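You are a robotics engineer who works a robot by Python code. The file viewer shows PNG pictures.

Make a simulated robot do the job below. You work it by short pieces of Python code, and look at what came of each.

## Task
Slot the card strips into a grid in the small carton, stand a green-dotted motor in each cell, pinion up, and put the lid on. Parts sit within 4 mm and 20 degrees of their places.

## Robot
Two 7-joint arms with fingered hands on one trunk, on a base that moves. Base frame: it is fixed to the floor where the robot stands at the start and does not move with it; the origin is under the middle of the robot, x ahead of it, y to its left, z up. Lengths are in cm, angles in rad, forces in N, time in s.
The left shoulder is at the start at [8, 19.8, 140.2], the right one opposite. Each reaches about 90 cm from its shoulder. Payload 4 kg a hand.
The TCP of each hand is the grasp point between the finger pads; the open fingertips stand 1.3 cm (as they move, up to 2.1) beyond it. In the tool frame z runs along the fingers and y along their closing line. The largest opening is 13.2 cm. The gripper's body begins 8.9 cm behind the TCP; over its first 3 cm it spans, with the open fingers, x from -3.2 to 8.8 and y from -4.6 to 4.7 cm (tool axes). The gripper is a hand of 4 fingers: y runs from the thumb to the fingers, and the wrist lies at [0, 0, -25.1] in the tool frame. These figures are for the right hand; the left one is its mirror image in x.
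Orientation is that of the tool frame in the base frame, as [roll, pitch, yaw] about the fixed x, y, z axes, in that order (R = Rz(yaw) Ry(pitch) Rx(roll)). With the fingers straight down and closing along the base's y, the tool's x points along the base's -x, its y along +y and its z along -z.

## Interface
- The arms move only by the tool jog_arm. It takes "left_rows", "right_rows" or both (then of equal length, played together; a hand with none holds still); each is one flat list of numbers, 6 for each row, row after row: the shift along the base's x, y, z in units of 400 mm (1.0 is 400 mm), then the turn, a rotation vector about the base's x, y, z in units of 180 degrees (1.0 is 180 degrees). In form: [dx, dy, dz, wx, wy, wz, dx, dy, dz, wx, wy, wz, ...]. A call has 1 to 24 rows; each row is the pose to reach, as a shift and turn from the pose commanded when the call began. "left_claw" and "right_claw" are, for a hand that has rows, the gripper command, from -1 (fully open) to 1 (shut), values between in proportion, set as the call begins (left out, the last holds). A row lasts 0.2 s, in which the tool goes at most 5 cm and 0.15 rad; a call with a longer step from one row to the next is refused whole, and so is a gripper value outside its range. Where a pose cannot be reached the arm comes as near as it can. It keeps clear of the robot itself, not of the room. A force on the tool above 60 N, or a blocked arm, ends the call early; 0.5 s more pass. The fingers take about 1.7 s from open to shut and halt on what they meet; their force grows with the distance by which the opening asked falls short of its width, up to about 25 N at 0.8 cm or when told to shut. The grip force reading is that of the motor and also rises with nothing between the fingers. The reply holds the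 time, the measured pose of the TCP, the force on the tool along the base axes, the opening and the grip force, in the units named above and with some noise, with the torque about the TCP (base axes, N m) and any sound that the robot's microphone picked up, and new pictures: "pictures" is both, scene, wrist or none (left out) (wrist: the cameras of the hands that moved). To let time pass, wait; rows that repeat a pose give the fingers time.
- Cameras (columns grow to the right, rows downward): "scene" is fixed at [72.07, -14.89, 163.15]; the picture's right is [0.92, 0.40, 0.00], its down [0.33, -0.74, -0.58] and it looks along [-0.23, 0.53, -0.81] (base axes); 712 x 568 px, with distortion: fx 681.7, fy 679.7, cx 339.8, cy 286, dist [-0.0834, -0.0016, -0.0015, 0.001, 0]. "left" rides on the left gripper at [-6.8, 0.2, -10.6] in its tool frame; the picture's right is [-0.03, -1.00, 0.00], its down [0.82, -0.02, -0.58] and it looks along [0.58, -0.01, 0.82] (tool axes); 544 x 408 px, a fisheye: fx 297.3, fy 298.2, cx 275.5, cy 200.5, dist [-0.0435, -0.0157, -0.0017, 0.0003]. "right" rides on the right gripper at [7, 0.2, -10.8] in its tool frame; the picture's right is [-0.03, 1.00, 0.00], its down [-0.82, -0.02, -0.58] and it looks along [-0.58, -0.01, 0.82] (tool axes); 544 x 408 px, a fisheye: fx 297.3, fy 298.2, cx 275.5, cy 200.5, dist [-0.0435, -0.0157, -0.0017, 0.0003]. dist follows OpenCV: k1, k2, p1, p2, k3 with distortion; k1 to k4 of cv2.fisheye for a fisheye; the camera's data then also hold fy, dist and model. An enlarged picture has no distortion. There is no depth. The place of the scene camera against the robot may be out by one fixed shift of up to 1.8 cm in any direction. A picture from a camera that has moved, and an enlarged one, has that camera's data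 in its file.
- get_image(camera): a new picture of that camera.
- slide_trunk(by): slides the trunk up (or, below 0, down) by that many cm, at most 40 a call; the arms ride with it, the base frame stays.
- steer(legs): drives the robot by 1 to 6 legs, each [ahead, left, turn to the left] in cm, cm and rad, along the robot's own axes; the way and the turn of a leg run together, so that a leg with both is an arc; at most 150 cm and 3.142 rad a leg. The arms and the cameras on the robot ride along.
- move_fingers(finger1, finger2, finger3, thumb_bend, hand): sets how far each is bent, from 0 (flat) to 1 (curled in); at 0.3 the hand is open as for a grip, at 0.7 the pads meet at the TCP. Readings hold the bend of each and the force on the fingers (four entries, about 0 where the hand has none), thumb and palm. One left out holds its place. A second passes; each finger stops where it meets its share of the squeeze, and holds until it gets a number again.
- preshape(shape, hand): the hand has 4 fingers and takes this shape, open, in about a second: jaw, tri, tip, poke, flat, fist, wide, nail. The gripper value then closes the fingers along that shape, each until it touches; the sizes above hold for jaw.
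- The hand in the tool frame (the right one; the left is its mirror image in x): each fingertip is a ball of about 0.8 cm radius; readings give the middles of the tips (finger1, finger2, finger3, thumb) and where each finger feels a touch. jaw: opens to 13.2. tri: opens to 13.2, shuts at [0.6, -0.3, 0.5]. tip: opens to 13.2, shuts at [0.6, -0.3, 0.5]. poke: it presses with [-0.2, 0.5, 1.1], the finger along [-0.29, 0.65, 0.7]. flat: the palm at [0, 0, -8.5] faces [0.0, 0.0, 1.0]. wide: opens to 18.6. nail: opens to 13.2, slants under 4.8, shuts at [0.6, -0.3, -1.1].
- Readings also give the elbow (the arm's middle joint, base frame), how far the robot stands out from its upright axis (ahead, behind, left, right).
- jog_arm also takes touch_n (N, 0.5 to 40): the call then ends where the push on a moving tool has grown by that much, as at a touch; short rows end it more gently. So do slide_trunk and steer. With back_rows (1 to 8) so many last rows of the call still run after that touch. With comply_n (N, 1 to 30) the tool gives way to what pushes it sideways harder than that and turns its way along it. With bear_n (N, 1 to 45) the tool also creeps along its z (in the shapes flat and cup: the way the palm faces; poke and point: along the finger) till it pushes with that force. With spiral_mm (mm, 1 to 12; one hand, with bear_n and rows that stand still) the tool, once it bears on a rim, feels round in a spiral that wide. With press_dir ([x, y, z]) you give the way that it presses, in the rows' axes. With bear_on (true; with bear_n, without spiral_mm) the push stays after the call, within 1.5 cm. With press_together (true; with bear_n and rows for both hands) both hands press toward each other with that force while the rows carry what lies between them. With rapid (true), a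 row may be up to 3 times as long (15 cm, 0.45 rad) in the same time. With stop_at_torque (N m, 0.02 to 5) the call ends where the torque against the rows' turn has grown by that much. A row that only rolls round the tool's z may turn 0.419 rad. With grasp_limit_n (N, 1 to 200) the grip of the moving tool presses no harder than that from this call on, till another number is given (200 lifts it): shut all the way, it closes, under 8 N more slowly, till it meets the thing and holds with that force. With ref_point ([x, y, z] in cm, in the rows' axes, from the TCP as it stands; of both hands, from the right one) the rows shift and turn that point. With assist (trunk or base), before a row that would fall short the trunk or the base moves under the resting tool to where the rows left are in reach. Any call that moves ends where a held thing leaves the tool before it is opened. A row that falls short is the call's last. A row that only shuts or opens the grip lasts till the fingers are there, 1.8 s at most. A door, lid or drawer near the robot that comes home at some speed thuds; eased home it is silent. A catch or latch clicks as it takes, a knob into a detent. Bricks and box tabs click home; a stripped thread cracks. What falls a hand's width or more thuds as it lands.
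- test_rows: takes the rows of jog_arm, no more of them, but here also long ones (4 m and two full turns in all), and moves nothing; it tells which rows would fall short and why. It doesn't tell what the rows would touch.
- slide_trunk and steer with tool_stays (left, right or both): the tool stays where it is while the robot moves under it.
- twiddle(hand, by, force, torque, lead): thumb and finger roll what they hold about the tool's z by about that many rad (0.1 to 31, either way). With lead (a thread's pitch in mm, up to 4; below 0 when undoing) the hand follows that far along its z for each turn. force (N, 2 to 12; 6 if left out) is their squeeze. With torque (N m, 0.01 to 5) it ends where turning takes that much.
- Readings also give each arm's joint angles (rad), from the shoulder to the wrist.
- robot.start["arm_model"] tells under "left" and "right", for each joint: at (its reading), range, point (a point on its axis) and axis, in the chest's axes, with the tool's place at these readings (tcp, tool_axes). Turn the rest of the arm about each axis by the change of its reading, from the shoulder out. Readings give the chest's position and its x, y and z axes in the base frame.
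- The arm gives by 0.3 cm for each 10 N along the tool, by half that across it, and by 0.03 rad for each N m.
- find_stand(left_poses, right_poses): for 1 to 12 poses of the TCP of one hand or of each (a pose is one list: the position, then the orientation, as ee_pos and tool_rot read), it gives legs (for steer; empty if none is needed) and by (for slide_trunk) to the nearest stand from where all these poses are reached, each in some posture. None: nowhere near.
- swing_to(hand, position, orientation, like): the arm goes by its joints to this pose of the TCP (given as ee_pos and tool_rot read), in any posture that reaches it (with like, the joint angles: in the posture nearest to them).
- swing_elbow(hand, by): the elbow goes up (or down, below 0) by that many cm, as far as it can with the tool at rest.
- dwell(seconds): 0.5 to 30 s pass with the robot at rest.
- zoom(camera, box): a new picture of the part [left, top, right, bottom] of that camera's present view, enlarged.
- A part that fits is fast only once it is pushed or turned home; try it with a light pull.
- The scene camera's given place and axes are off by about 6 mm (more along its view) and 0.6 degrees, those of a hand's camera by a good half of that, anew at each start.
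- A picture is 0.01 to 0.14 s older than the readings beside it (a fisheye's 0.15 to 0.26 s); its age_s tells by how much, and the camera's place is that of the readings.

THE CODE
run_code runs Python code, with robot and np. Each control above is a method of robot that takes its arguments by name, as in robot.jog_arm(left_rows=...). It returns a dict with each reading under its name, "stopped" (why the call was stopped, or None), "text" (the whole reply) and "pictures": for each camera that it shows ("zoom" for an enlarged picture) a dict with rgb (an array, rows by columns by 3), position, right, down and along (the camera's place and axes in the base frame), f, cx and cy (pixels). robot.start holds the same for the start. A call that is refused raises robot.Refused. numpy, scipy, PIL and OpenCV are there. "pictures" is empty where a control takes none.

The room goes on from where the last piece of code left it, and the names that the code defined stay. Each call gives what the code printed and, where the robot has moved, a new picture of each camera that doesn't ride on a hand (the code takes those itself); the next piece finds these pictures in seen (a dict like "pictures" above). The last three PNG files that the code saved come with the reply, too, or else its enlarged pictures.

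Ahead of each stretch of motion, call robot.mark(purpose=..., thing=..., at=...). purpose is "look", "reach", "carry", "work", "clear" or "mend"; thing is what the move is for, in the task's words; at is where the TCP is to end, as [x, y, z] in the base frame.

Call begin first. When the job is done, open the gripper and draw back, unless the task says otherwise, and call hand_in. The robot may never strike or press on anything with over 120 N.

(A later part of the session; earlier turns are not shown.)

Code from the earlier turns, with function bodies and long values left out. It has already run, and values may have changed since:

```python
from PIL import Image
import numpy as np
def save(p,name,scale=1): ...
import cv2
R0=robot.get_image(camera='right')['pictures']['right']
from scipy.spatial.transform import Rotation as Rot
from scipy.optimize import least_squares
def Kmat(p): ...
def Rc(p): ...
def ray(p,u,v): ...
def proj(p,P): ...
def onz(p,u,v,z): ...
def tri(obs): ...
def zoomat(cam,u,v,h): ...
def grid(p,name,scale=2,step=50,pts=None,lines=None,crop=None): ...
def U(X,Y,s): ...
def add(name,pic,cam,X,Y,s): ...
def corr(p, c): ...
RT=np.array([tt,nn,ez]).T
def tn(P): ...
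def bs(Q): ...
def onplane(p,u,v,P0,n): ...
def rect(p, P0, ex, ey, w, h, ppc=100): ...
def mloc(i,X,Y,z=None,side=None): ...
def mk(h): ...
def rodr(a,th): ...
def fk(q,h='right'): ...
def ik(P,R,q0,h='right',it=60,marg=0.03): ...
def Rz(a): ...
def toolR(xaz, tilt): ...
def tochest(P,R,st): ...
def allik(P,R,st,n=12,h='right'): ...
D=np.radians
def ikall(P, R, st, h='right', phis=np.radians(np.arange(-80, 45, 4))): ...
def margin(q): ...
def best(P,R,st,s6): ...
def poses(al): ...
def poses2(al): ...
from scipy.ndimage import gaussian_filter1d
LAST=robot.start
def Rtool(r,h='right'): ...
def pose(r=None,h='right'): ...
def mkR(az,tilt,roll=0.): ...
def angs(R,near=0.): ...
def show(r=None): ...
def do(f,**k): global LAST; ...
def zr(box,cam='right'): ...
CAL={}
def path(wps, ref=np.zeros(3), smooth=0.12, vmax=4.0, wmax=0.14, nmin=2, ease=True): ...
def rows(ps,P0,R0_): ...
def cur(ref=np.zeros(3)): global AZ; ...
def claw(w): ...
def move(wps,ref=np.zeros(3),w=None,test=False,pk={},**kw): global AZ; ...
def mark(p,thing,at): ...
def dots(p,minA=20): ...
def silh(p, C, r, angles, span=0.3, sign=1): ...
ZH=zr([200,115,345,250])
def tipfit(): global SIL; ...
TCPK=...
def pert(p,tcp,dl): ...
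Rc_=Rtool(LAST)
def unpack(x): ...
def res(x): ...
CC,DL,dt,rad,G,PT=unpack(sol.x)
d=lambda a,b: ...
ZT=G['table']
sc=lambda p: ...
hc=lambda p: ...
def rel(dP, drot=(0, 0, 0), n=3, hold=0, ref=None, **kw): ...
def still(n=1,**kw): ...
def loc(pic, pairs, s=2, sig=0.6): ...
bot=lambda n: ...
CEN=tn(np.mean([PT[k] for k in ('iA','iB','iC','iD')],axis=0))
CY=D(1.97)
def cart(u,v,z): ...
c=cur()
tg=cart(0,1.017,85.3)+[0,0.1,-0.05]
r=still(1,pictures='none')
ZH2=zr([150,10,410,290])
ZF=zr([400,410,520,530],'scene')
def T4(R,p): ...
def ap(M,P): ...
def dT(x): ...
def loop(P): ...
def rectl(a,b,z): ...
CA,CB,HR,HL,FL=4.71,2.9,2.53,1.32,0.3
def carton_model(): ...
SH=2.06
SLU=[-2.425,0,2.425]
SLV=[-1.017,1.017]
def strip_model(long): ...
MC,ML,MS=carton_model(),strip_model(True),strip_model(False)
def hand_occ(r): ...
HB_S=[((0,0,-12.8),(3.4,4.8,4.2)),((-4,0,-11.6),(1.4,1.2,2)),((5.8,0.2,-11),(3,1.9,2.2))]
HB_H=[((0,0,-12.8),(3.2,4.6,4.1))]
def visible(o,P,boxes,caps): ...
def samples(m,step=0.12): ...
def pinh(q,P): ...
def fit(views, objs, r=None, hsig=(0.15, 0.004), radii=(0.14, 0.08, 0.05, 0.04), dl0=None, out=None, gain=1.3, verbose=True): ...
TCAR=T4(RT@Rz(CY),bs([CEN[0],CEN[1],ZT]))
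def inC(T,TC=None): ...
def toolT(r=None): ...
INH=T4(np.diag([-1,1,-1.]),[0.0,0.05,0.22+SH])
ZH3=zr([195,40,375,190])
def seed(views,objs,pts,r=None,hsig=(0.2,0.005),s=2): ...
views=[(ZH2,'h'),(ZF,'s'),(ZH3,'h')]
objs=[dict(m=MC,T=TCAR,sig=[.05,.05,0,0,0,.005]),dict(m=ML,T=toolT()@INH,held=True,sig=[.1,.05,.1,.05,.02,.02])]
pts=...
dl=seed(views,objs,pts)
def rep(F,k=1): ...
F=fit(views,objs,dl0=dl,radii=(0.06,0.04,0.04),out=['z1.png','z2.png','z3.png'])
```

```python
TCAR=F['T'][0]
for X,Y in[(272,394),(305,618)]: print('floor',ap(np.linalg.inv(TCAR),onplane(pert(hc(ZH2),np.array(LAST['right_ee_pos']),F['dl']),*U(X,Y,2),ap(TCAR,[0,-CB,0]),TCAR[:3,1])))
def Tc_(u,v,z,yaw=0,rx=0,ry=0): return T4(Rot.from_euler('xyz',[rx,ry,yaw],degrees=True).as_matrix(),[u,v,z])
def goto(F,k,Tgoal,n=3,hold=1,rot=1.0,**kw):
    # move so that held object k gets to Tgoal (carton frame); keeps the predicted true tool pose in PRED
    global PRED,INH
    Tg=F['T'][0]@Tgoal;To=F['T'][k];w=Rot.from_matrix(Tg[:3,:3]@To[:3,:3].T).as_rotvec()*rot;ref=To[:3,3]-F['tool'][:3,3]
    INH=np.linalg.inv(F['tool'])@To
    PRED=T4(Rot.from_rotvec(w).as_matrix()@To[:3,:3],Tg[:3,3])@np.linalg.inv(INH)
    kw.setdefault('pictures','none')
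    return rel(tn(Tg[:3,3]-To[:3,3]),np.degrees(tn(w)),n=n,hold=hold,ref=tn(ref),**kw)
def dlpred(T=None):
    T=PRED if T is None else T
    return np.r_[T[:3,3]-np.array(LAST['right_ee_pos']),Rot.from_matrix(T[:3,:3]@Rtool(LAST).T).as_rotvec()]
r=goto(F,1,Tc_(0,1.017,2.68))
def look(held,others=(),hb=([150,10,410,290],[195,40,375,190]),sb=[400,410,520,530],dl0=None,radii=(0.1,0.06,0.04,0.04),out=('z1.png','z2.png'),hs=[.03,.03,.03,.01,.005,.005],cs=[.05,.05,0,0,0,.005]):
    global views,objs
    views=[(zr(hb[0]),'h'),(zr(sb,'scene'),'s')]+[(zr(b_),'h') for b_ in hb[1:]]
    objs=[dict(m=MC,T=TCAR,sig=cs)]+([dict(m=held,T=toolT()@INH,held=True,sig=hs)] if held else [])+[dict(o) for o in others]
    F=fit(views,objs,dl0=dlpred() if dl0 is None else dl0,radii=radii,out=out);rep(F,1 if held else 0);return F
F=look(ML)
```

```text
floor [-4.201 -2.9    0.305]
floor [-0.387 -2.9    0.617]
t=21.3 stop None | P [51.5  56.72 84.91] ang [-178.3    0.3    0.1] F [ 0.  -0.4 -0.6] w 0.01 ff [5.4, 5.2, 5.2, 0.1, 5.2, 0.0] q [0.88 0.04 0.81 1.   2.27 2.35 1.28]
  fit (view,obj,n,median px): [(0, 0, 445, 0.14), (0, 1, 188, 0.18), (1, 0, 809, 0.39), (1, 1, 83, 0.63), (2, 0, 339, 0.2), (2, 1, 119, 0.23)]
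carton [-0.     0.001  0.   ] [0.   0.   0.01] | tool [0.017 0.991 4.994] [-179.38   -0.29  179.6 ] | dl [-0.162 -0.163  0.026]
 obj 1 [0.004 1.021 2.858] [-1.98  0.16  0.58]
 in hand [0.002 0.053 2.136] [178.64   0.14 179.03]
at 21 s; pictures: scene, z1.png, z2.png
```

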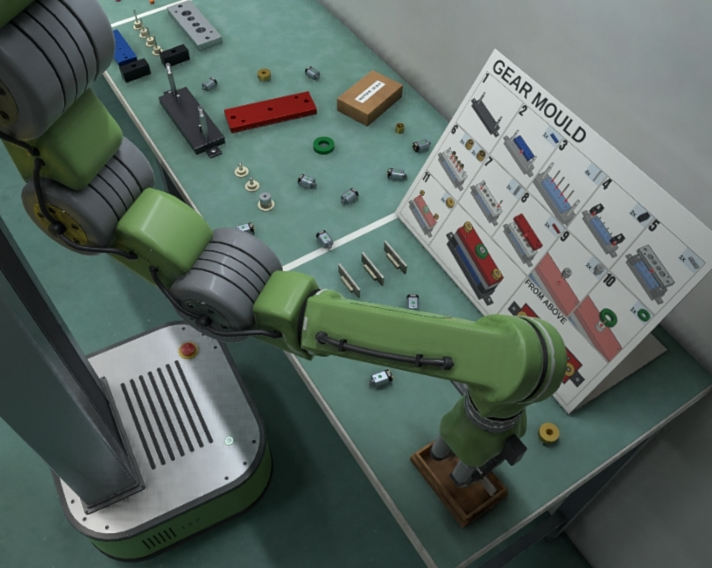

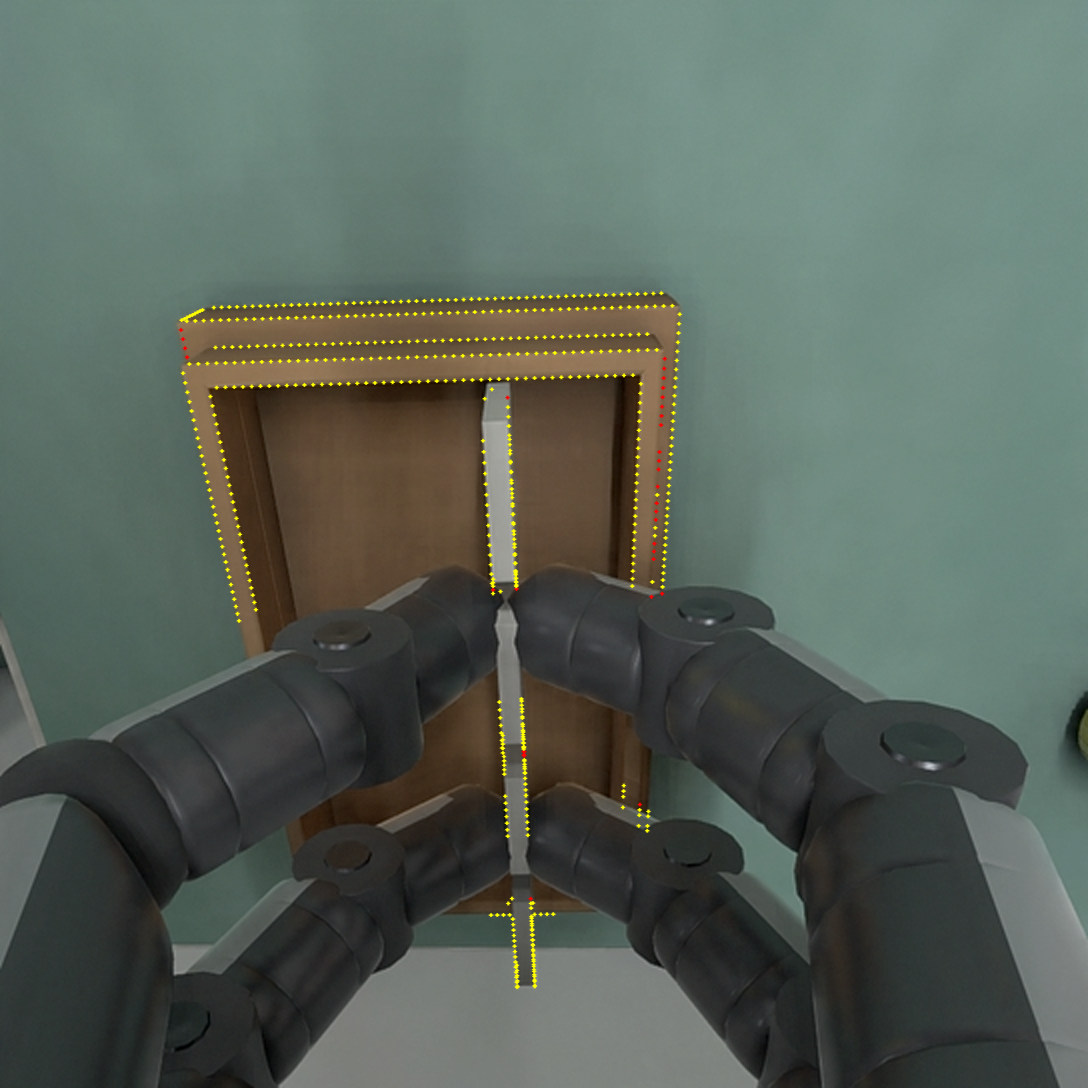

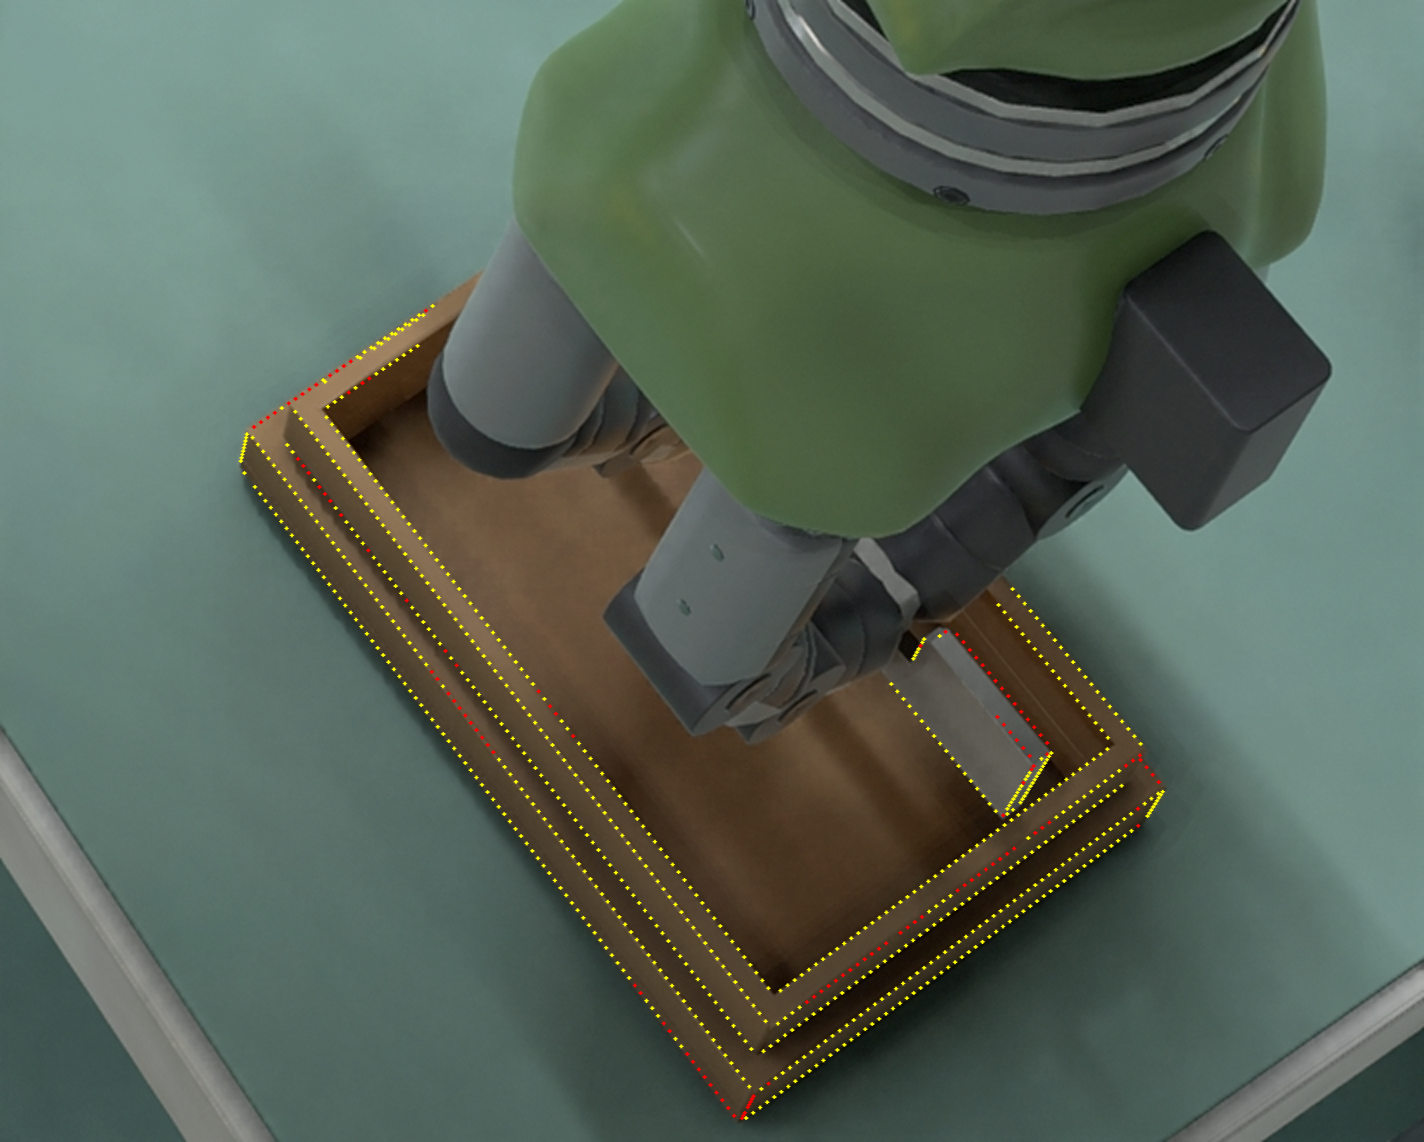

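```python
def gradims(p):
    im=cv2.GaussianBlur(np.log(p['rgb'].astype(np.float32)+25),(0,0),1.0)
    return cv2.Sobel(im,cv2.CV_32F,1,0,ksize=3)/8,cv2.Sobel(im,cv2.CV_32F,0,1,ksize=3)/8
def coarse(cams,pics,mods,occ,axes,rngs):
    # best common shift of the models (list of (m,T)) along the given axes; occ=(boxes,caps) per view
    grids=np.stack(np.meshgrid(*rngs,indexing='ij'),-1).reshape(-1,len(rngs));sh=grids@np.array(axes);tot=np.zeros(len(sh))
    for q,p,(bx,cp) in zip(cams,pics,occ):
        q=dict(q);q['_R']=np.array([q['right'],q['down'],q['along']]).T;gx,gy=gradims(p)
        for m,T in mods:
            Pl,Tl=samples(m,0.2);P=ap(T,Pl);ok=visible(q['position'],P,bx,cp);P=P[ok]
            if not len(P): continue
            tg=pinh(q,ap(T,Pl[ok]+0.01*Tl[ok]))-pinh(q,P);tg/=np.linalg.norm(tg,axis=1)[:,None]
            for i0 in range(0,len(sh),4000):
                uv=pinh(q,(P[None]+sh[i0:i0+4000,None]).reshape(-1,3)).reshape(-1,len(P),2).astype(np.float32)
                a_=cv2.remap(gx,uv[...,0],uv[...,1],cv2.INTER_LINEAR);b_=cv2.remap(gy,uv[...,0],uv[...,1],cv2.INTER_LINEAR)
                g=np.linalg.norm(-a_*tg[None,:,1,None]+b_*tg[None,:,0,None],axis=2);tot[i0:i0+4000]+=np.sqrt(np.minimum(g,0.15)).sum(1)
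    return sh[np.argmax(tot)]
def occl(objs,H,k):
    HM,caps=hand_occ(LAST);caps=[(ap(H,a),ap(H,b),rr) for a,b,rr in caps]
    bx=[((H if o.get('held') else np.eye(4))@o['T'],np.array(c),h) for o in objs for c,h in o['m']['B']]+[(H@HM,np.array(c),h) for c,h in (HB_H if k=='h' else HB_S)]
    return bx,(caps[:-1] if k=='h' else caps)
def Hof(dl): Tc=np.array(LAST['right_ee_pos'],float);return T4(np.eye(3),Tc)@dT(dl)@T4(np.eye(3),-Tc)
def look(held,others=(),hb=([150,10,410,290],[195,40,375,190]),sb=[400,410,520,530],dl0=None,radii=(0.06,0.04,0.04),out=('z1.png','z2.png'),hs=[.03,.04,.03,.01,.005,.01],cs=[.05,.05,0,0,0,.005],hr=0.1,new=True):
    global views,objs
    if new: views=[(zr(hb[0]),'h'),(zr(sb,'scene'),'s')]+[(zr(b_),'h') for b_ in hb[1:]]
    objs=[dict(m=MC,T=TCAR,sig=cs)]+([dict(m=held,T=toolT()@INH,held=True,sig=hs)] if held else [])+[dict(o) for o in others]
    dl=np.r_[-0.1,-0.05,0,0,0,0] if dl0 is None else dl0.copy();Tc=np.array(LAST['right_ee_pos'],float)
    fixed=[(o['m'],o['T']) for o in objs if not o.get('held') and o['m']['E']]
    g=np.arange(-.45,.46,.05);dl[:3]-=coarse([pert(hc(views[0][0]),Tc,dl)],[views[0][0]],fixed,[occl(objs,Hof(dl),'h')],np.eye(3),[g,g,np.arange(-.4,.41,.1)])
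    o1=[dict(o,m=dict(E=[],B=o['m']['B']),sig=np.zeros(6)) if o.get('held') else dict(o,sig=np.zeros(6)) for o in objs]
    dl=fit([v for v in views if v[1]=='h'][:1],o1,dl0=dl,radii=(0.08,0.05),verbose=False)['dl']
    if held and hr:
        H=Hof(dl);g=np.arange(-hr,hr+.001,max(.025,hr/10));cams=[pert(hc(p),Tc,dl) if k=='h' else sc(p) for p,k in views]
        sft=coarse(cams,[p for p,k in views],[(held,H@objs[1]['T'])],[occl(objs,H,k) for p,k in views],np.eye(3),[g,g,g]);objs[1]['T']=T4(np.eye(3),sft)@objs[1]['T']
    F=fit(views,objs,dl0=dl,radii=radii,out=out);rep(F,1 if held else 0);return F
F=look(ML,new=False)
```

```text
fit (view,obj,n,median px): [(0, 0, 445, 0.14), (0, 1, 188, 0.31), (1, 0, 810, 0.39), (1, 1, 91, 0.23), (2, 0, 339, 0.19), (2, 1, 122, 0.3)]
carton [0.    0.002 0.   ] [0.   0.   0.02] | tool [0.018 0.995 4.991] [-179.32   -0.31  179.6 ] | dl [-0.161 -0.159  0.023]
 obj 1 [-0.015  1.058  2.738] [-0.87 -0.02  0.59]
 in hand [0.022 0.09  2.252] [179.8    0.34 179.02]
at 21 s; pictures: z1.png, z2.png
```

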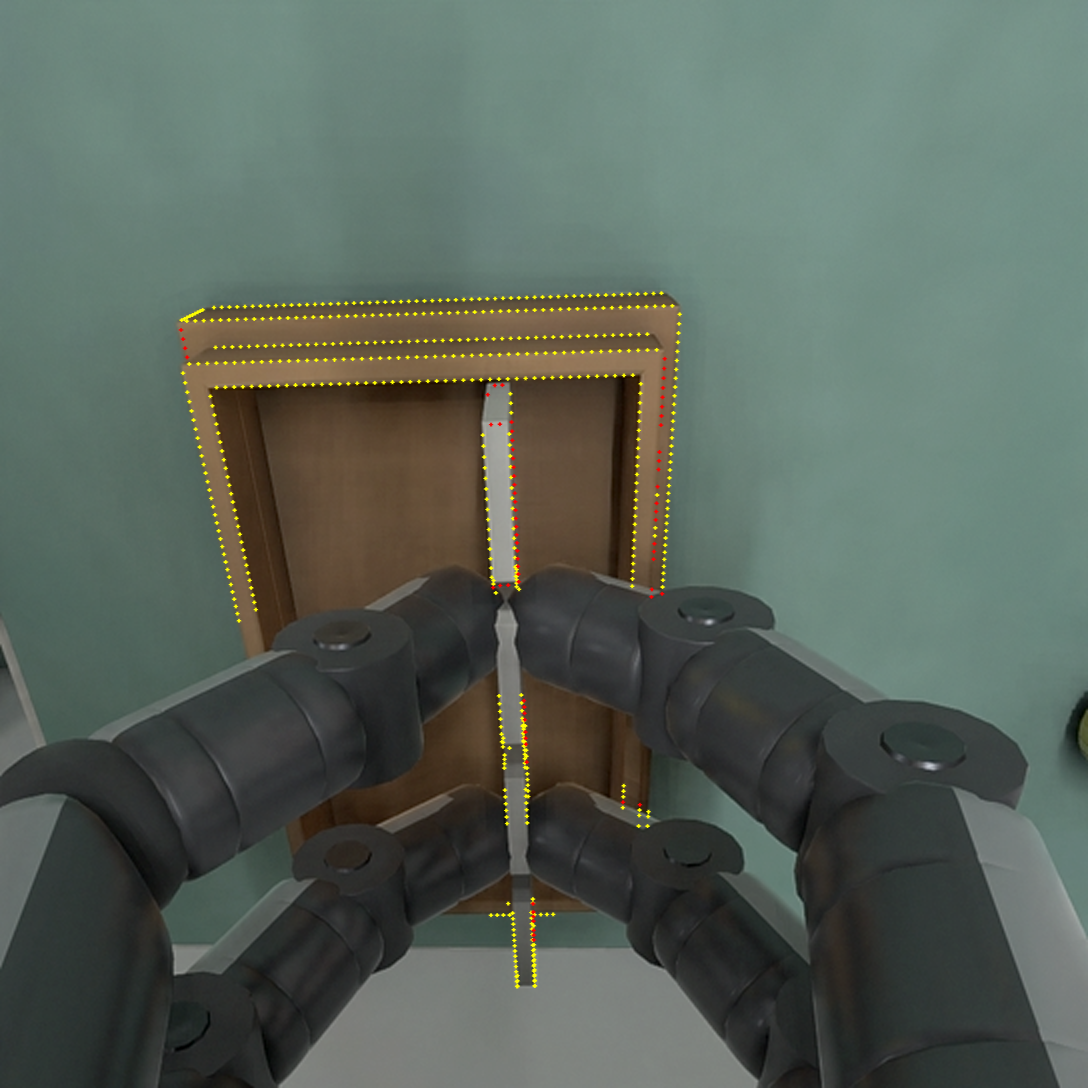

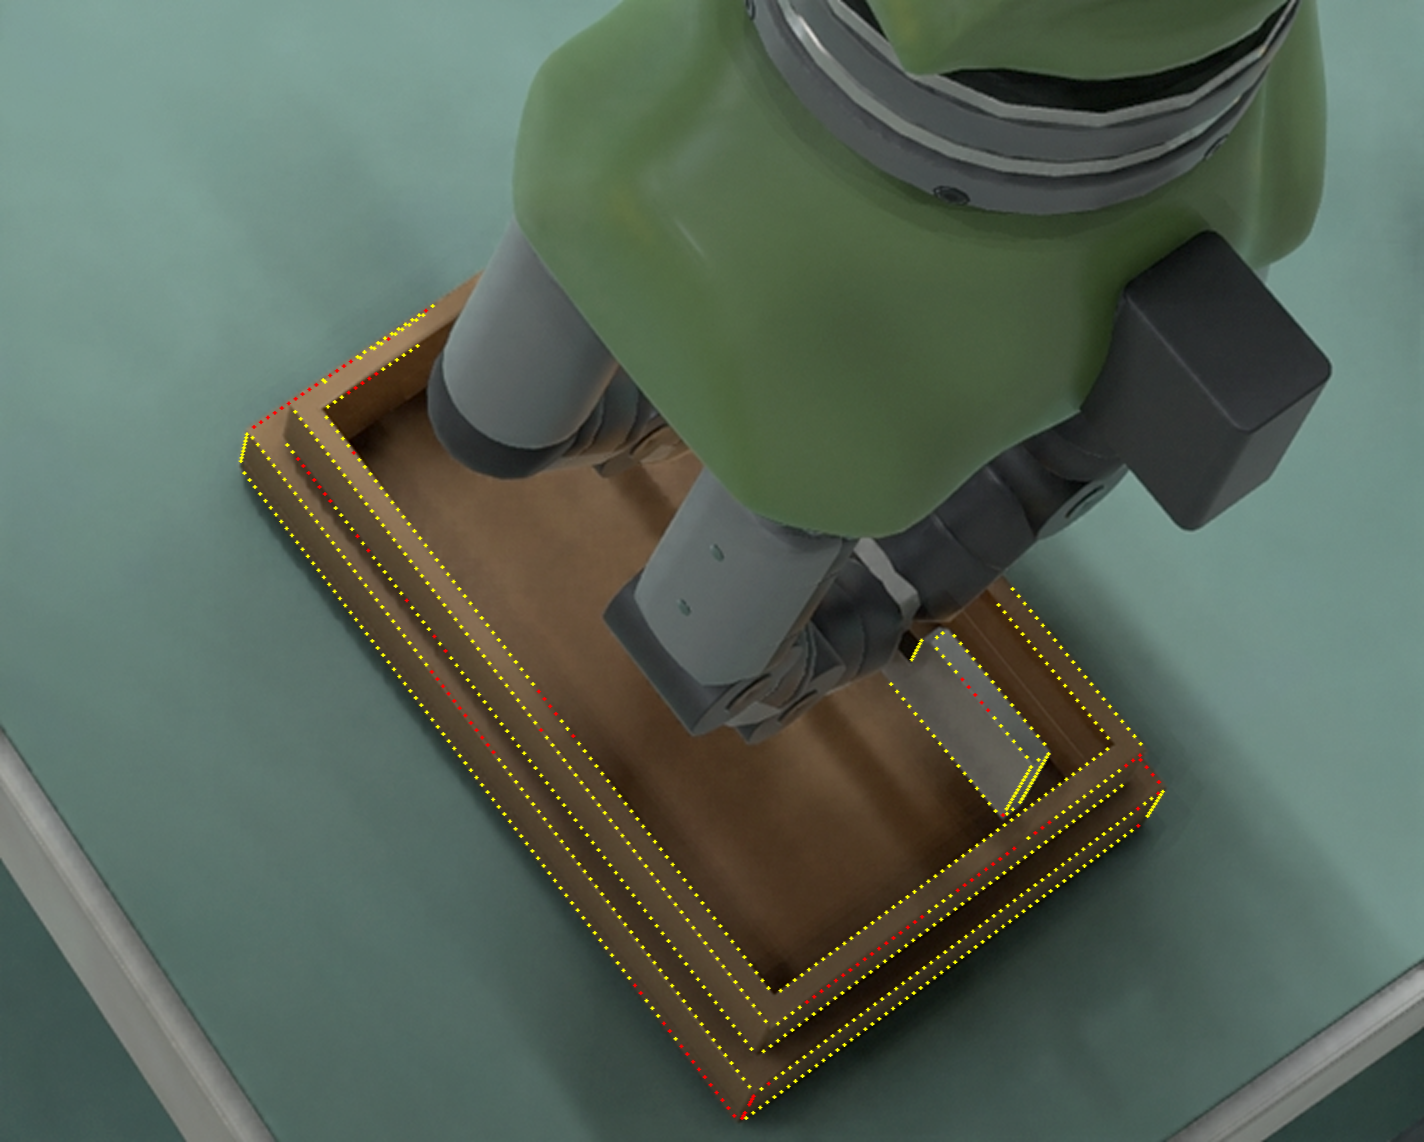

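```python
def samples(m,step=0.12):
    P=[];Tn=[]
    for a,b in m['E']:
        a,b=np.array(a,float),np.array(b,float);L=np.linalg.norm(b-a);n=max(1,int(round((L-0.1)/step)))
        if 0.25<L<0.35 and step<0.15: n=7
        for k in range(n): P.append(a+(b-a)*(0.05+(L-0.1)*(k+.5)/n)/L if L>0.15 else (a+b)/2);Tn.append((b-a)/L)
    return np.array(P),np.array(Tn)
F=look(ML,new=False,out=None)
r=do(robot.dwell,seconds=0.5);print(r['right_fingertips'])
F=look(ML)
```

```text
fit (view,obj,n,median px): [(0, 0, 443, 0.14), (0, 1, 204, 0.25), (1, 0, 808, 0.38), (1, 1, 105, 0.39), (2, 0, 339, 0.2), (2, 1, 142, 0.25)]
carton [0.001 0.003 0.   ] [0.   0.   0.02] | tool [0.019 1.002 4.989] [-179.21   -0.32  179.61] | dl [-0.159 -0.15   0.021]
 obj 1 [-0.025  1.063  2.686] [-0.91 -0.18  0.65]
 in hand [0.031 0.092 2.303] [179.87   0.51 178.97]
t=21.8 stop None | P [51.45 56.77 84.83] ang [-178.3    0.2    0. ] F [-0.3 -0.7  0.1] w 0.01 ff [5.4, 5.2, 5.2, 0.1, 5.2, 0.1] q [0.88 0.04 0.81 1.   2.27 2.35 1.28]
[[1.83, 0.84, 0.47], [-1.77, 0.79, 0.54], [-1.79, -0.54, 0.52], [1.79, -0.7, 0.49]]
  fit (view,obj,n,median px): [(0, 0, 458, 0.15), (0, 1, 228, 0.21), (1, 0, 809, 0.38), (1, 1, 103, 0.34), (2, 0, 340, 0.21), (2, 1, 151, 0.25)]
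carton [0.    0.003 0.   ] [0.   0.   0.03] | tool [-0.047  1.072  4.908] [-179.37   -0.21  179.69] | dl [-0.173 -0.13   0.02 ]
 obj 1 [-0.03   1.101  2.694] [-0.79  0.02  0.68]
 in hand [-0.025  0.054  2.213] [179.84   0.21 179.01]
at 22 s; pictures: scene, z1.png, z2.png
```

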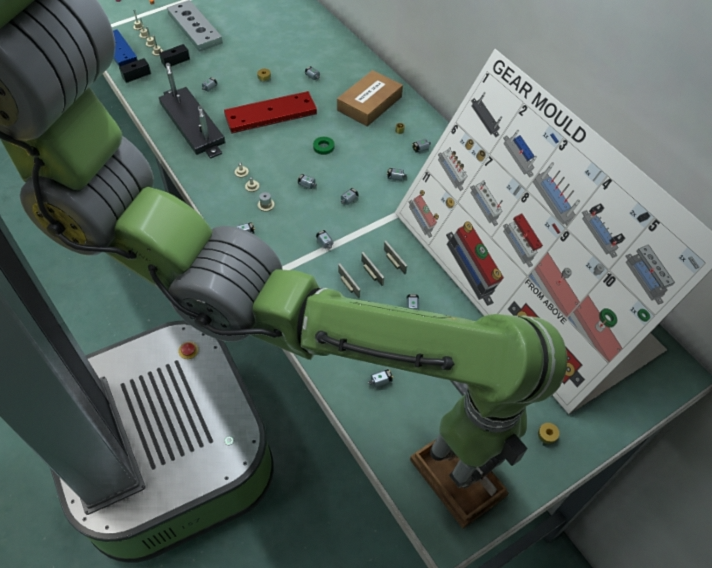

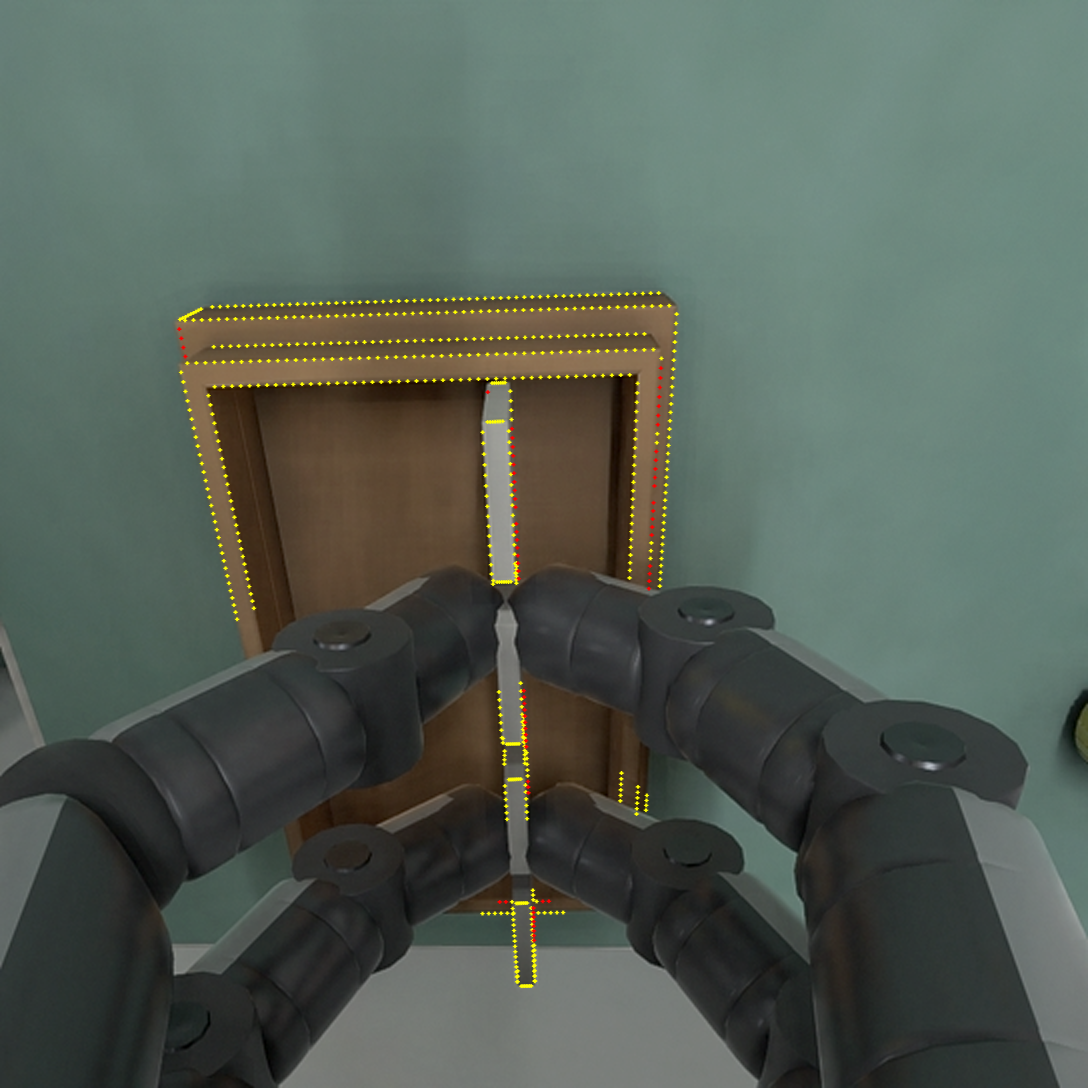

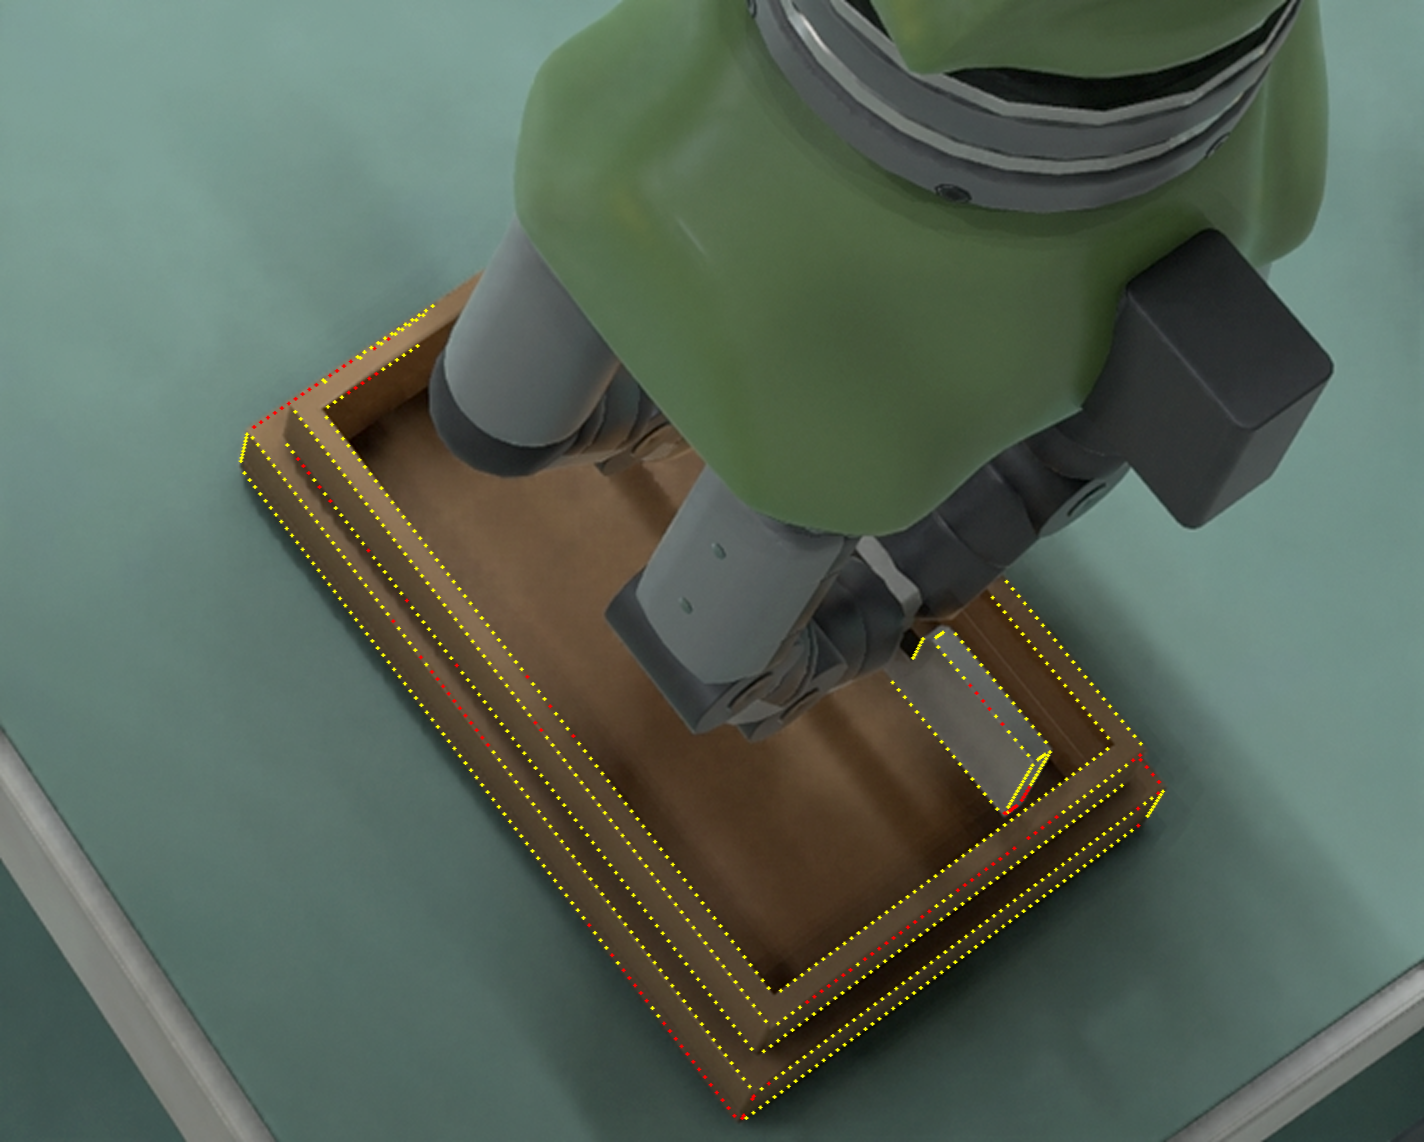

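```python
def insert(F,k,Tgoal,n=4,hold=2,lead=1,rot=1.0,extra=(0,0,0),**kw):
    # sideways and turn corrections first, then straight down
    global INH
    Tg=F['T'][0]@Tgoal;To=F['T'][k];w=Rot.from_matrix(Tg[:3,:3]@To[:3,:3].T).as_rotvec()*rot;ref=To[:3,3]-F['tool'][:3,3]
    INH=np.linalg.inv(F['tool'])@To;d=Tg[:3,3]-To[:3,3]+np.array(extra);side=np.r_[d[:2],0]+ref-Rot.from_rotvec(w).apply(ref);o=[]
    fr=[0.]*lead+[(1-np.cos(np.pi*(i+1)/n))/2 for i in range(n)]+[1.]*hold
    for f in fr: o+=list((side+[0,0,d[2]*f])/40)+list(w/np.pi)
    kw.setdefault('pictures','none')
    return do(robot.jog_arm,right_rows=[float(x) for x in o],**kw)
TCAR=F['T'][0]
r=insert(F,1,Tc_(0,1.017,1.3),n=5,hold=3,touch_n=2.5);print(r['right_fingertips'],r.get('right_touch'),r.get('right_mean force'))
F=look(ML)
```

```text
t=23.7 stop None | P [51.53 56.63 83.49] ang [-179.2    0.3   -0.6] F [-0.1 -0.6  0.5] w 0.01 ff [5.4, 5.0, 5.1, 0.1, 5.2, 0.0] q [0.89 0.04 0.77 1.02 2.31 2.3  1.32]
[[1.83, 0.84, 0.47], [-1.77, 0.79, 0.54], [-1.79, -0.54, 0.52], [1.79, -0.7, 0.49]] [[1.82, 0.21, 0.53], [-1.88, 0.23, 0.54], [-1.84, 0.01, 0.55], [1.87, -0.08, 0.48]] [-0.13, 0.03, 0.05]
  fit (view,obj,n,median px): [(0, 0, 451, 0.18), (0, 1, 191, 0.17), (1, 0, 803, 0.37), (1, 1, 54, 0.56), (2, 0, 308, 0.25), (2, 1, 127, 0.14)]
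carton [-0.048  0.001  0.   ] [0.   0.   0.12] | tool [0.252 0.82  3.573] [179.81  -0.17 178.55] | dl [ 0.004 -0.233  0.025]
 obj 1 [0.125 0.881 1.412] [-1.09 -0.17 -0.45]
 in hand [0.122 0.05  2.162] [178.71   0.33 179.  ]
at 24 s; pictures: scene, z1.png, z2.png
```

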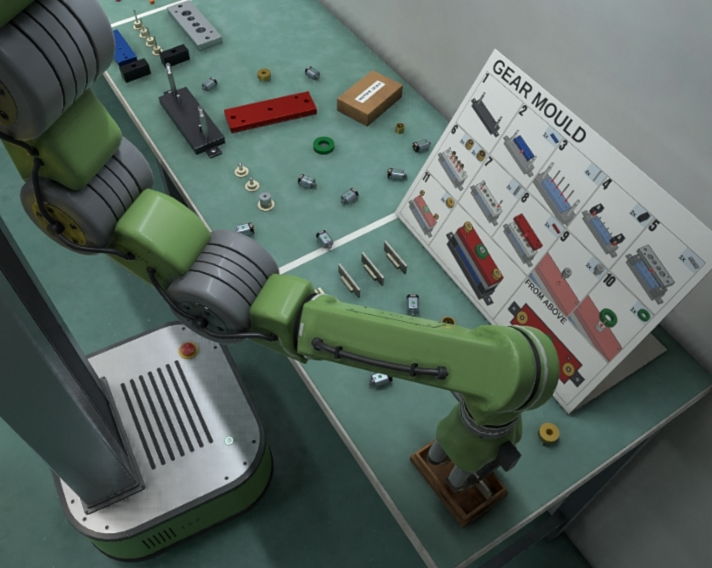

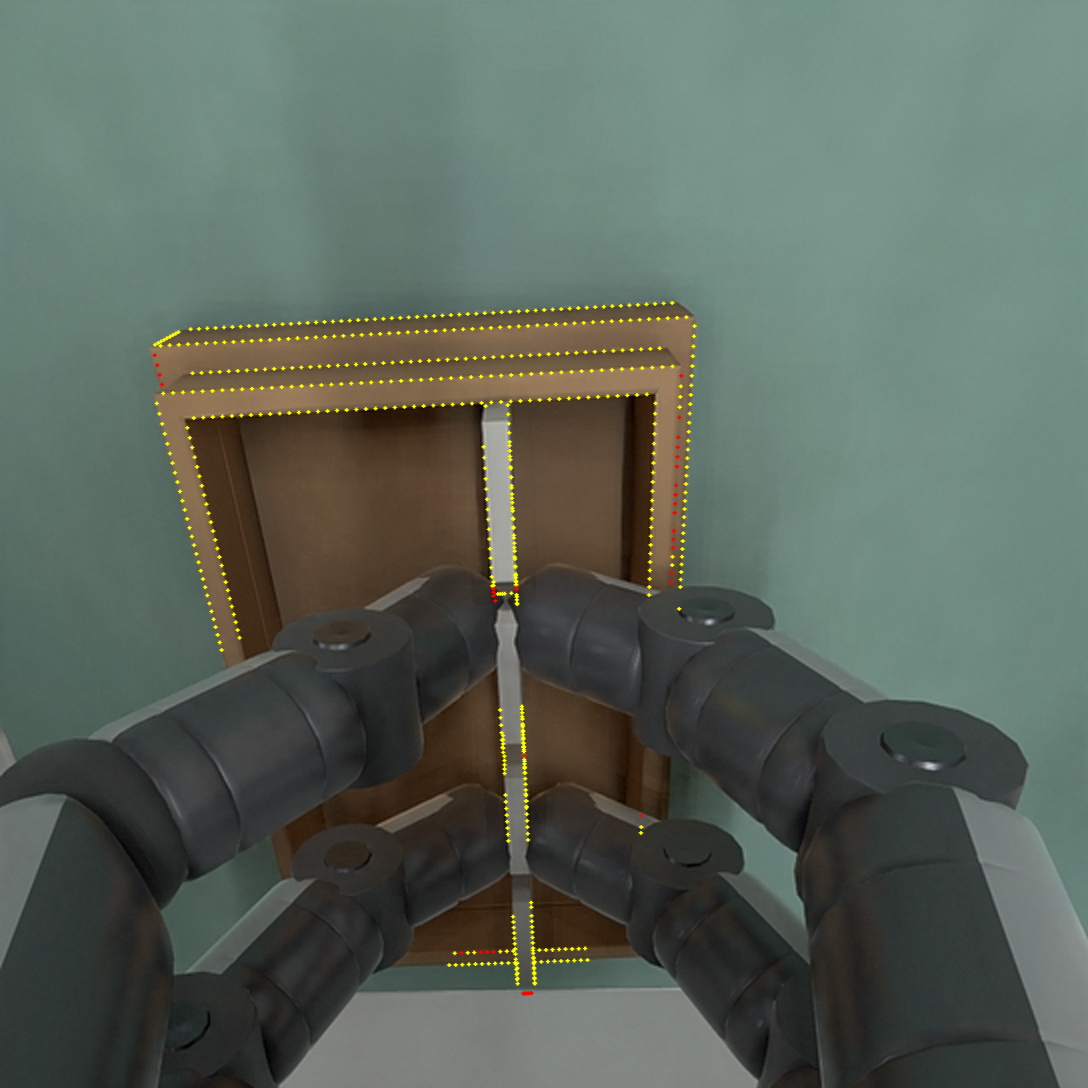

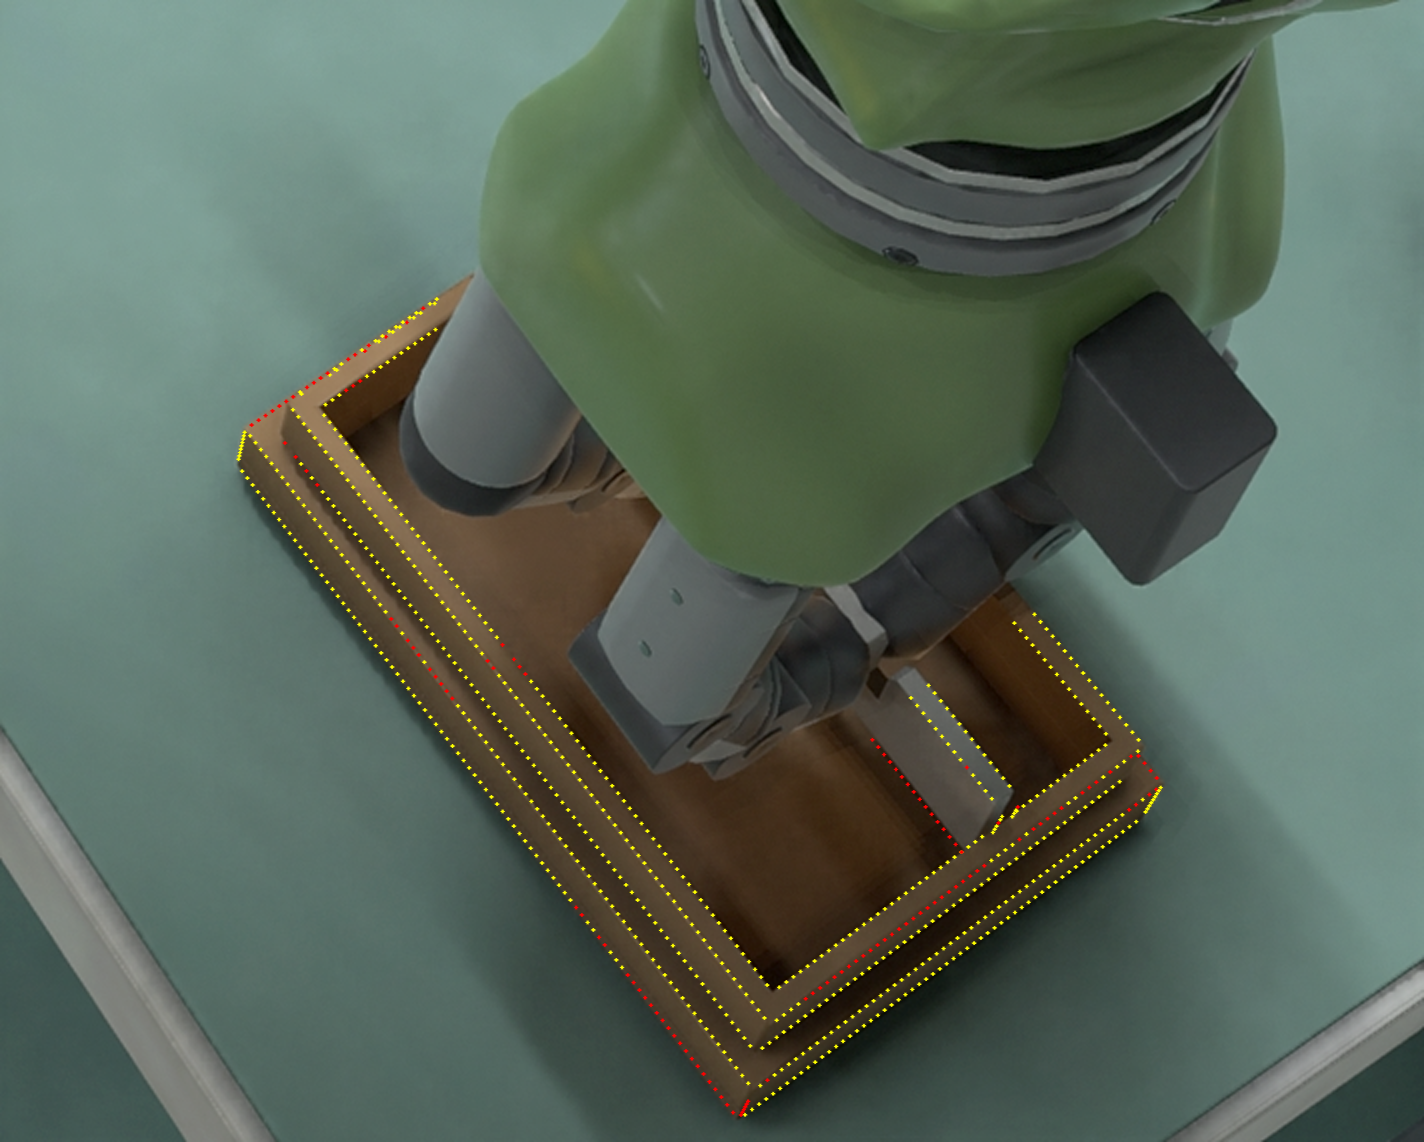

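```python
def camT(p): return T4(Rc(p),p['position'])
ms=[np.linalg.inv(toolT(r_))@camT(p_) for r_,p_ in [(robot.start,R0),(CAL['a']['r'],CAL['a']['full']),(CAL['b']['r'],CAL['b']['full']),(CAL['c']['r'],CAL['c']['full']),(LAST,views[0][0]),(LAST,views[2][0])]]
for m_ in ms: print(m_[:3,3],np.degrees(Rot.from_matrix(m_[:3,:3]).as_rotvec()))
print([v[0]['age_s'] for v in views])
```

```text
[  6.882   0.19  -10.75 ] [-27.521 -28.176  88.195]
[  7.017   0.088 -10.816] [-27.349 -27.984  88.272]
[  6.952   0.27  -10.851] [-27.269 -28.084  88.306]
[  6.826   0.134 -10.97 ] [-27.485 -28.041  88.277]
[  7.149   0.166 -10.883] [-27.337 -28.019  88.287]
[  7.149   0.166 -10.883] [-27.337 -28.019  88.287]
[0.213, 0.122, 0.213]
at 24 s; pictures: none, as the robot has not moved
```

```python
MOUNT=np.linalg.inv(T4(Rc_,TCPK['rc']))@camT(hc(ZH));print(MOUNT)
def fake(pic):
    T=camT(hc(pic))@np.linalg.inv(MOUNT);r=dict(LAST);r['right_ee_pos']=list(T[:3,3]);r['right_tool_rot']=list(Rot.from_matrix(T[:3,:3]).as_euler('xyz'));return r
look0=look
def look(held,others=(),hb=([150,10,410,290],[195,40,375,190]),sb=[400,410,520,530],new=True,**kw):
    global views,LAST
    if new: views=[(zr(hb[0]),'h'),(zr(sb,'scene'),'s')]+[(zr(b_),'h') for b_ in hb[1:]]
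    keep=LAST;LAST=fake(views[0][0])
    try: F=look0(held,others,new=False,**kw)
    finally: LAST=keep
    print('  true - reading',tn(F['tool'][:3,3]-np.array(LAST['right_ee_pos'])));return F
INH=T4(Rot.from_euler('xyz',[179.8,0.2,179],degrees=True).as_matrix(),[-0.05,0.05,2.2])
F=look(ML,new=False,hr=0.3,hs=[.05,.05,.05,.01,.005,.01])
```

```text
[[ -0.023  -0.818  -0.575   7.192]
 [  1.     -0.019  -0.012   0.341]
 [ -0.001  -0.575   0.818 -10.79 ]
 [  0.      0.      0.      1.   ]]
  fit (view,obj,n,median px): [(0, 0, 450, 0.18), (0, 1, 244, 0.17), (1, 0, 796, 0.34), (1, 1, 95, 0.33), (2, 0, 304, 0.25), (2, 1, 154, 0.14)]
carton [-0.047  0.001  0.   ] [0.   0.   0.12] | tool [-0.1    0.845  3.471] [179.82  -0.25 178.54] | dl [ 0.005 -0.234  0.027]
 obj 1 [-0.037  0.885  1.415] [-1.   -0.1  -0.43]
 in hand [-0.071  0.035  2.056] [178.81   0.35 178.97]
  true - reading [-0.348 -0.22  -0.077]
at 24 s; pictures: z1.png, z2.png
```

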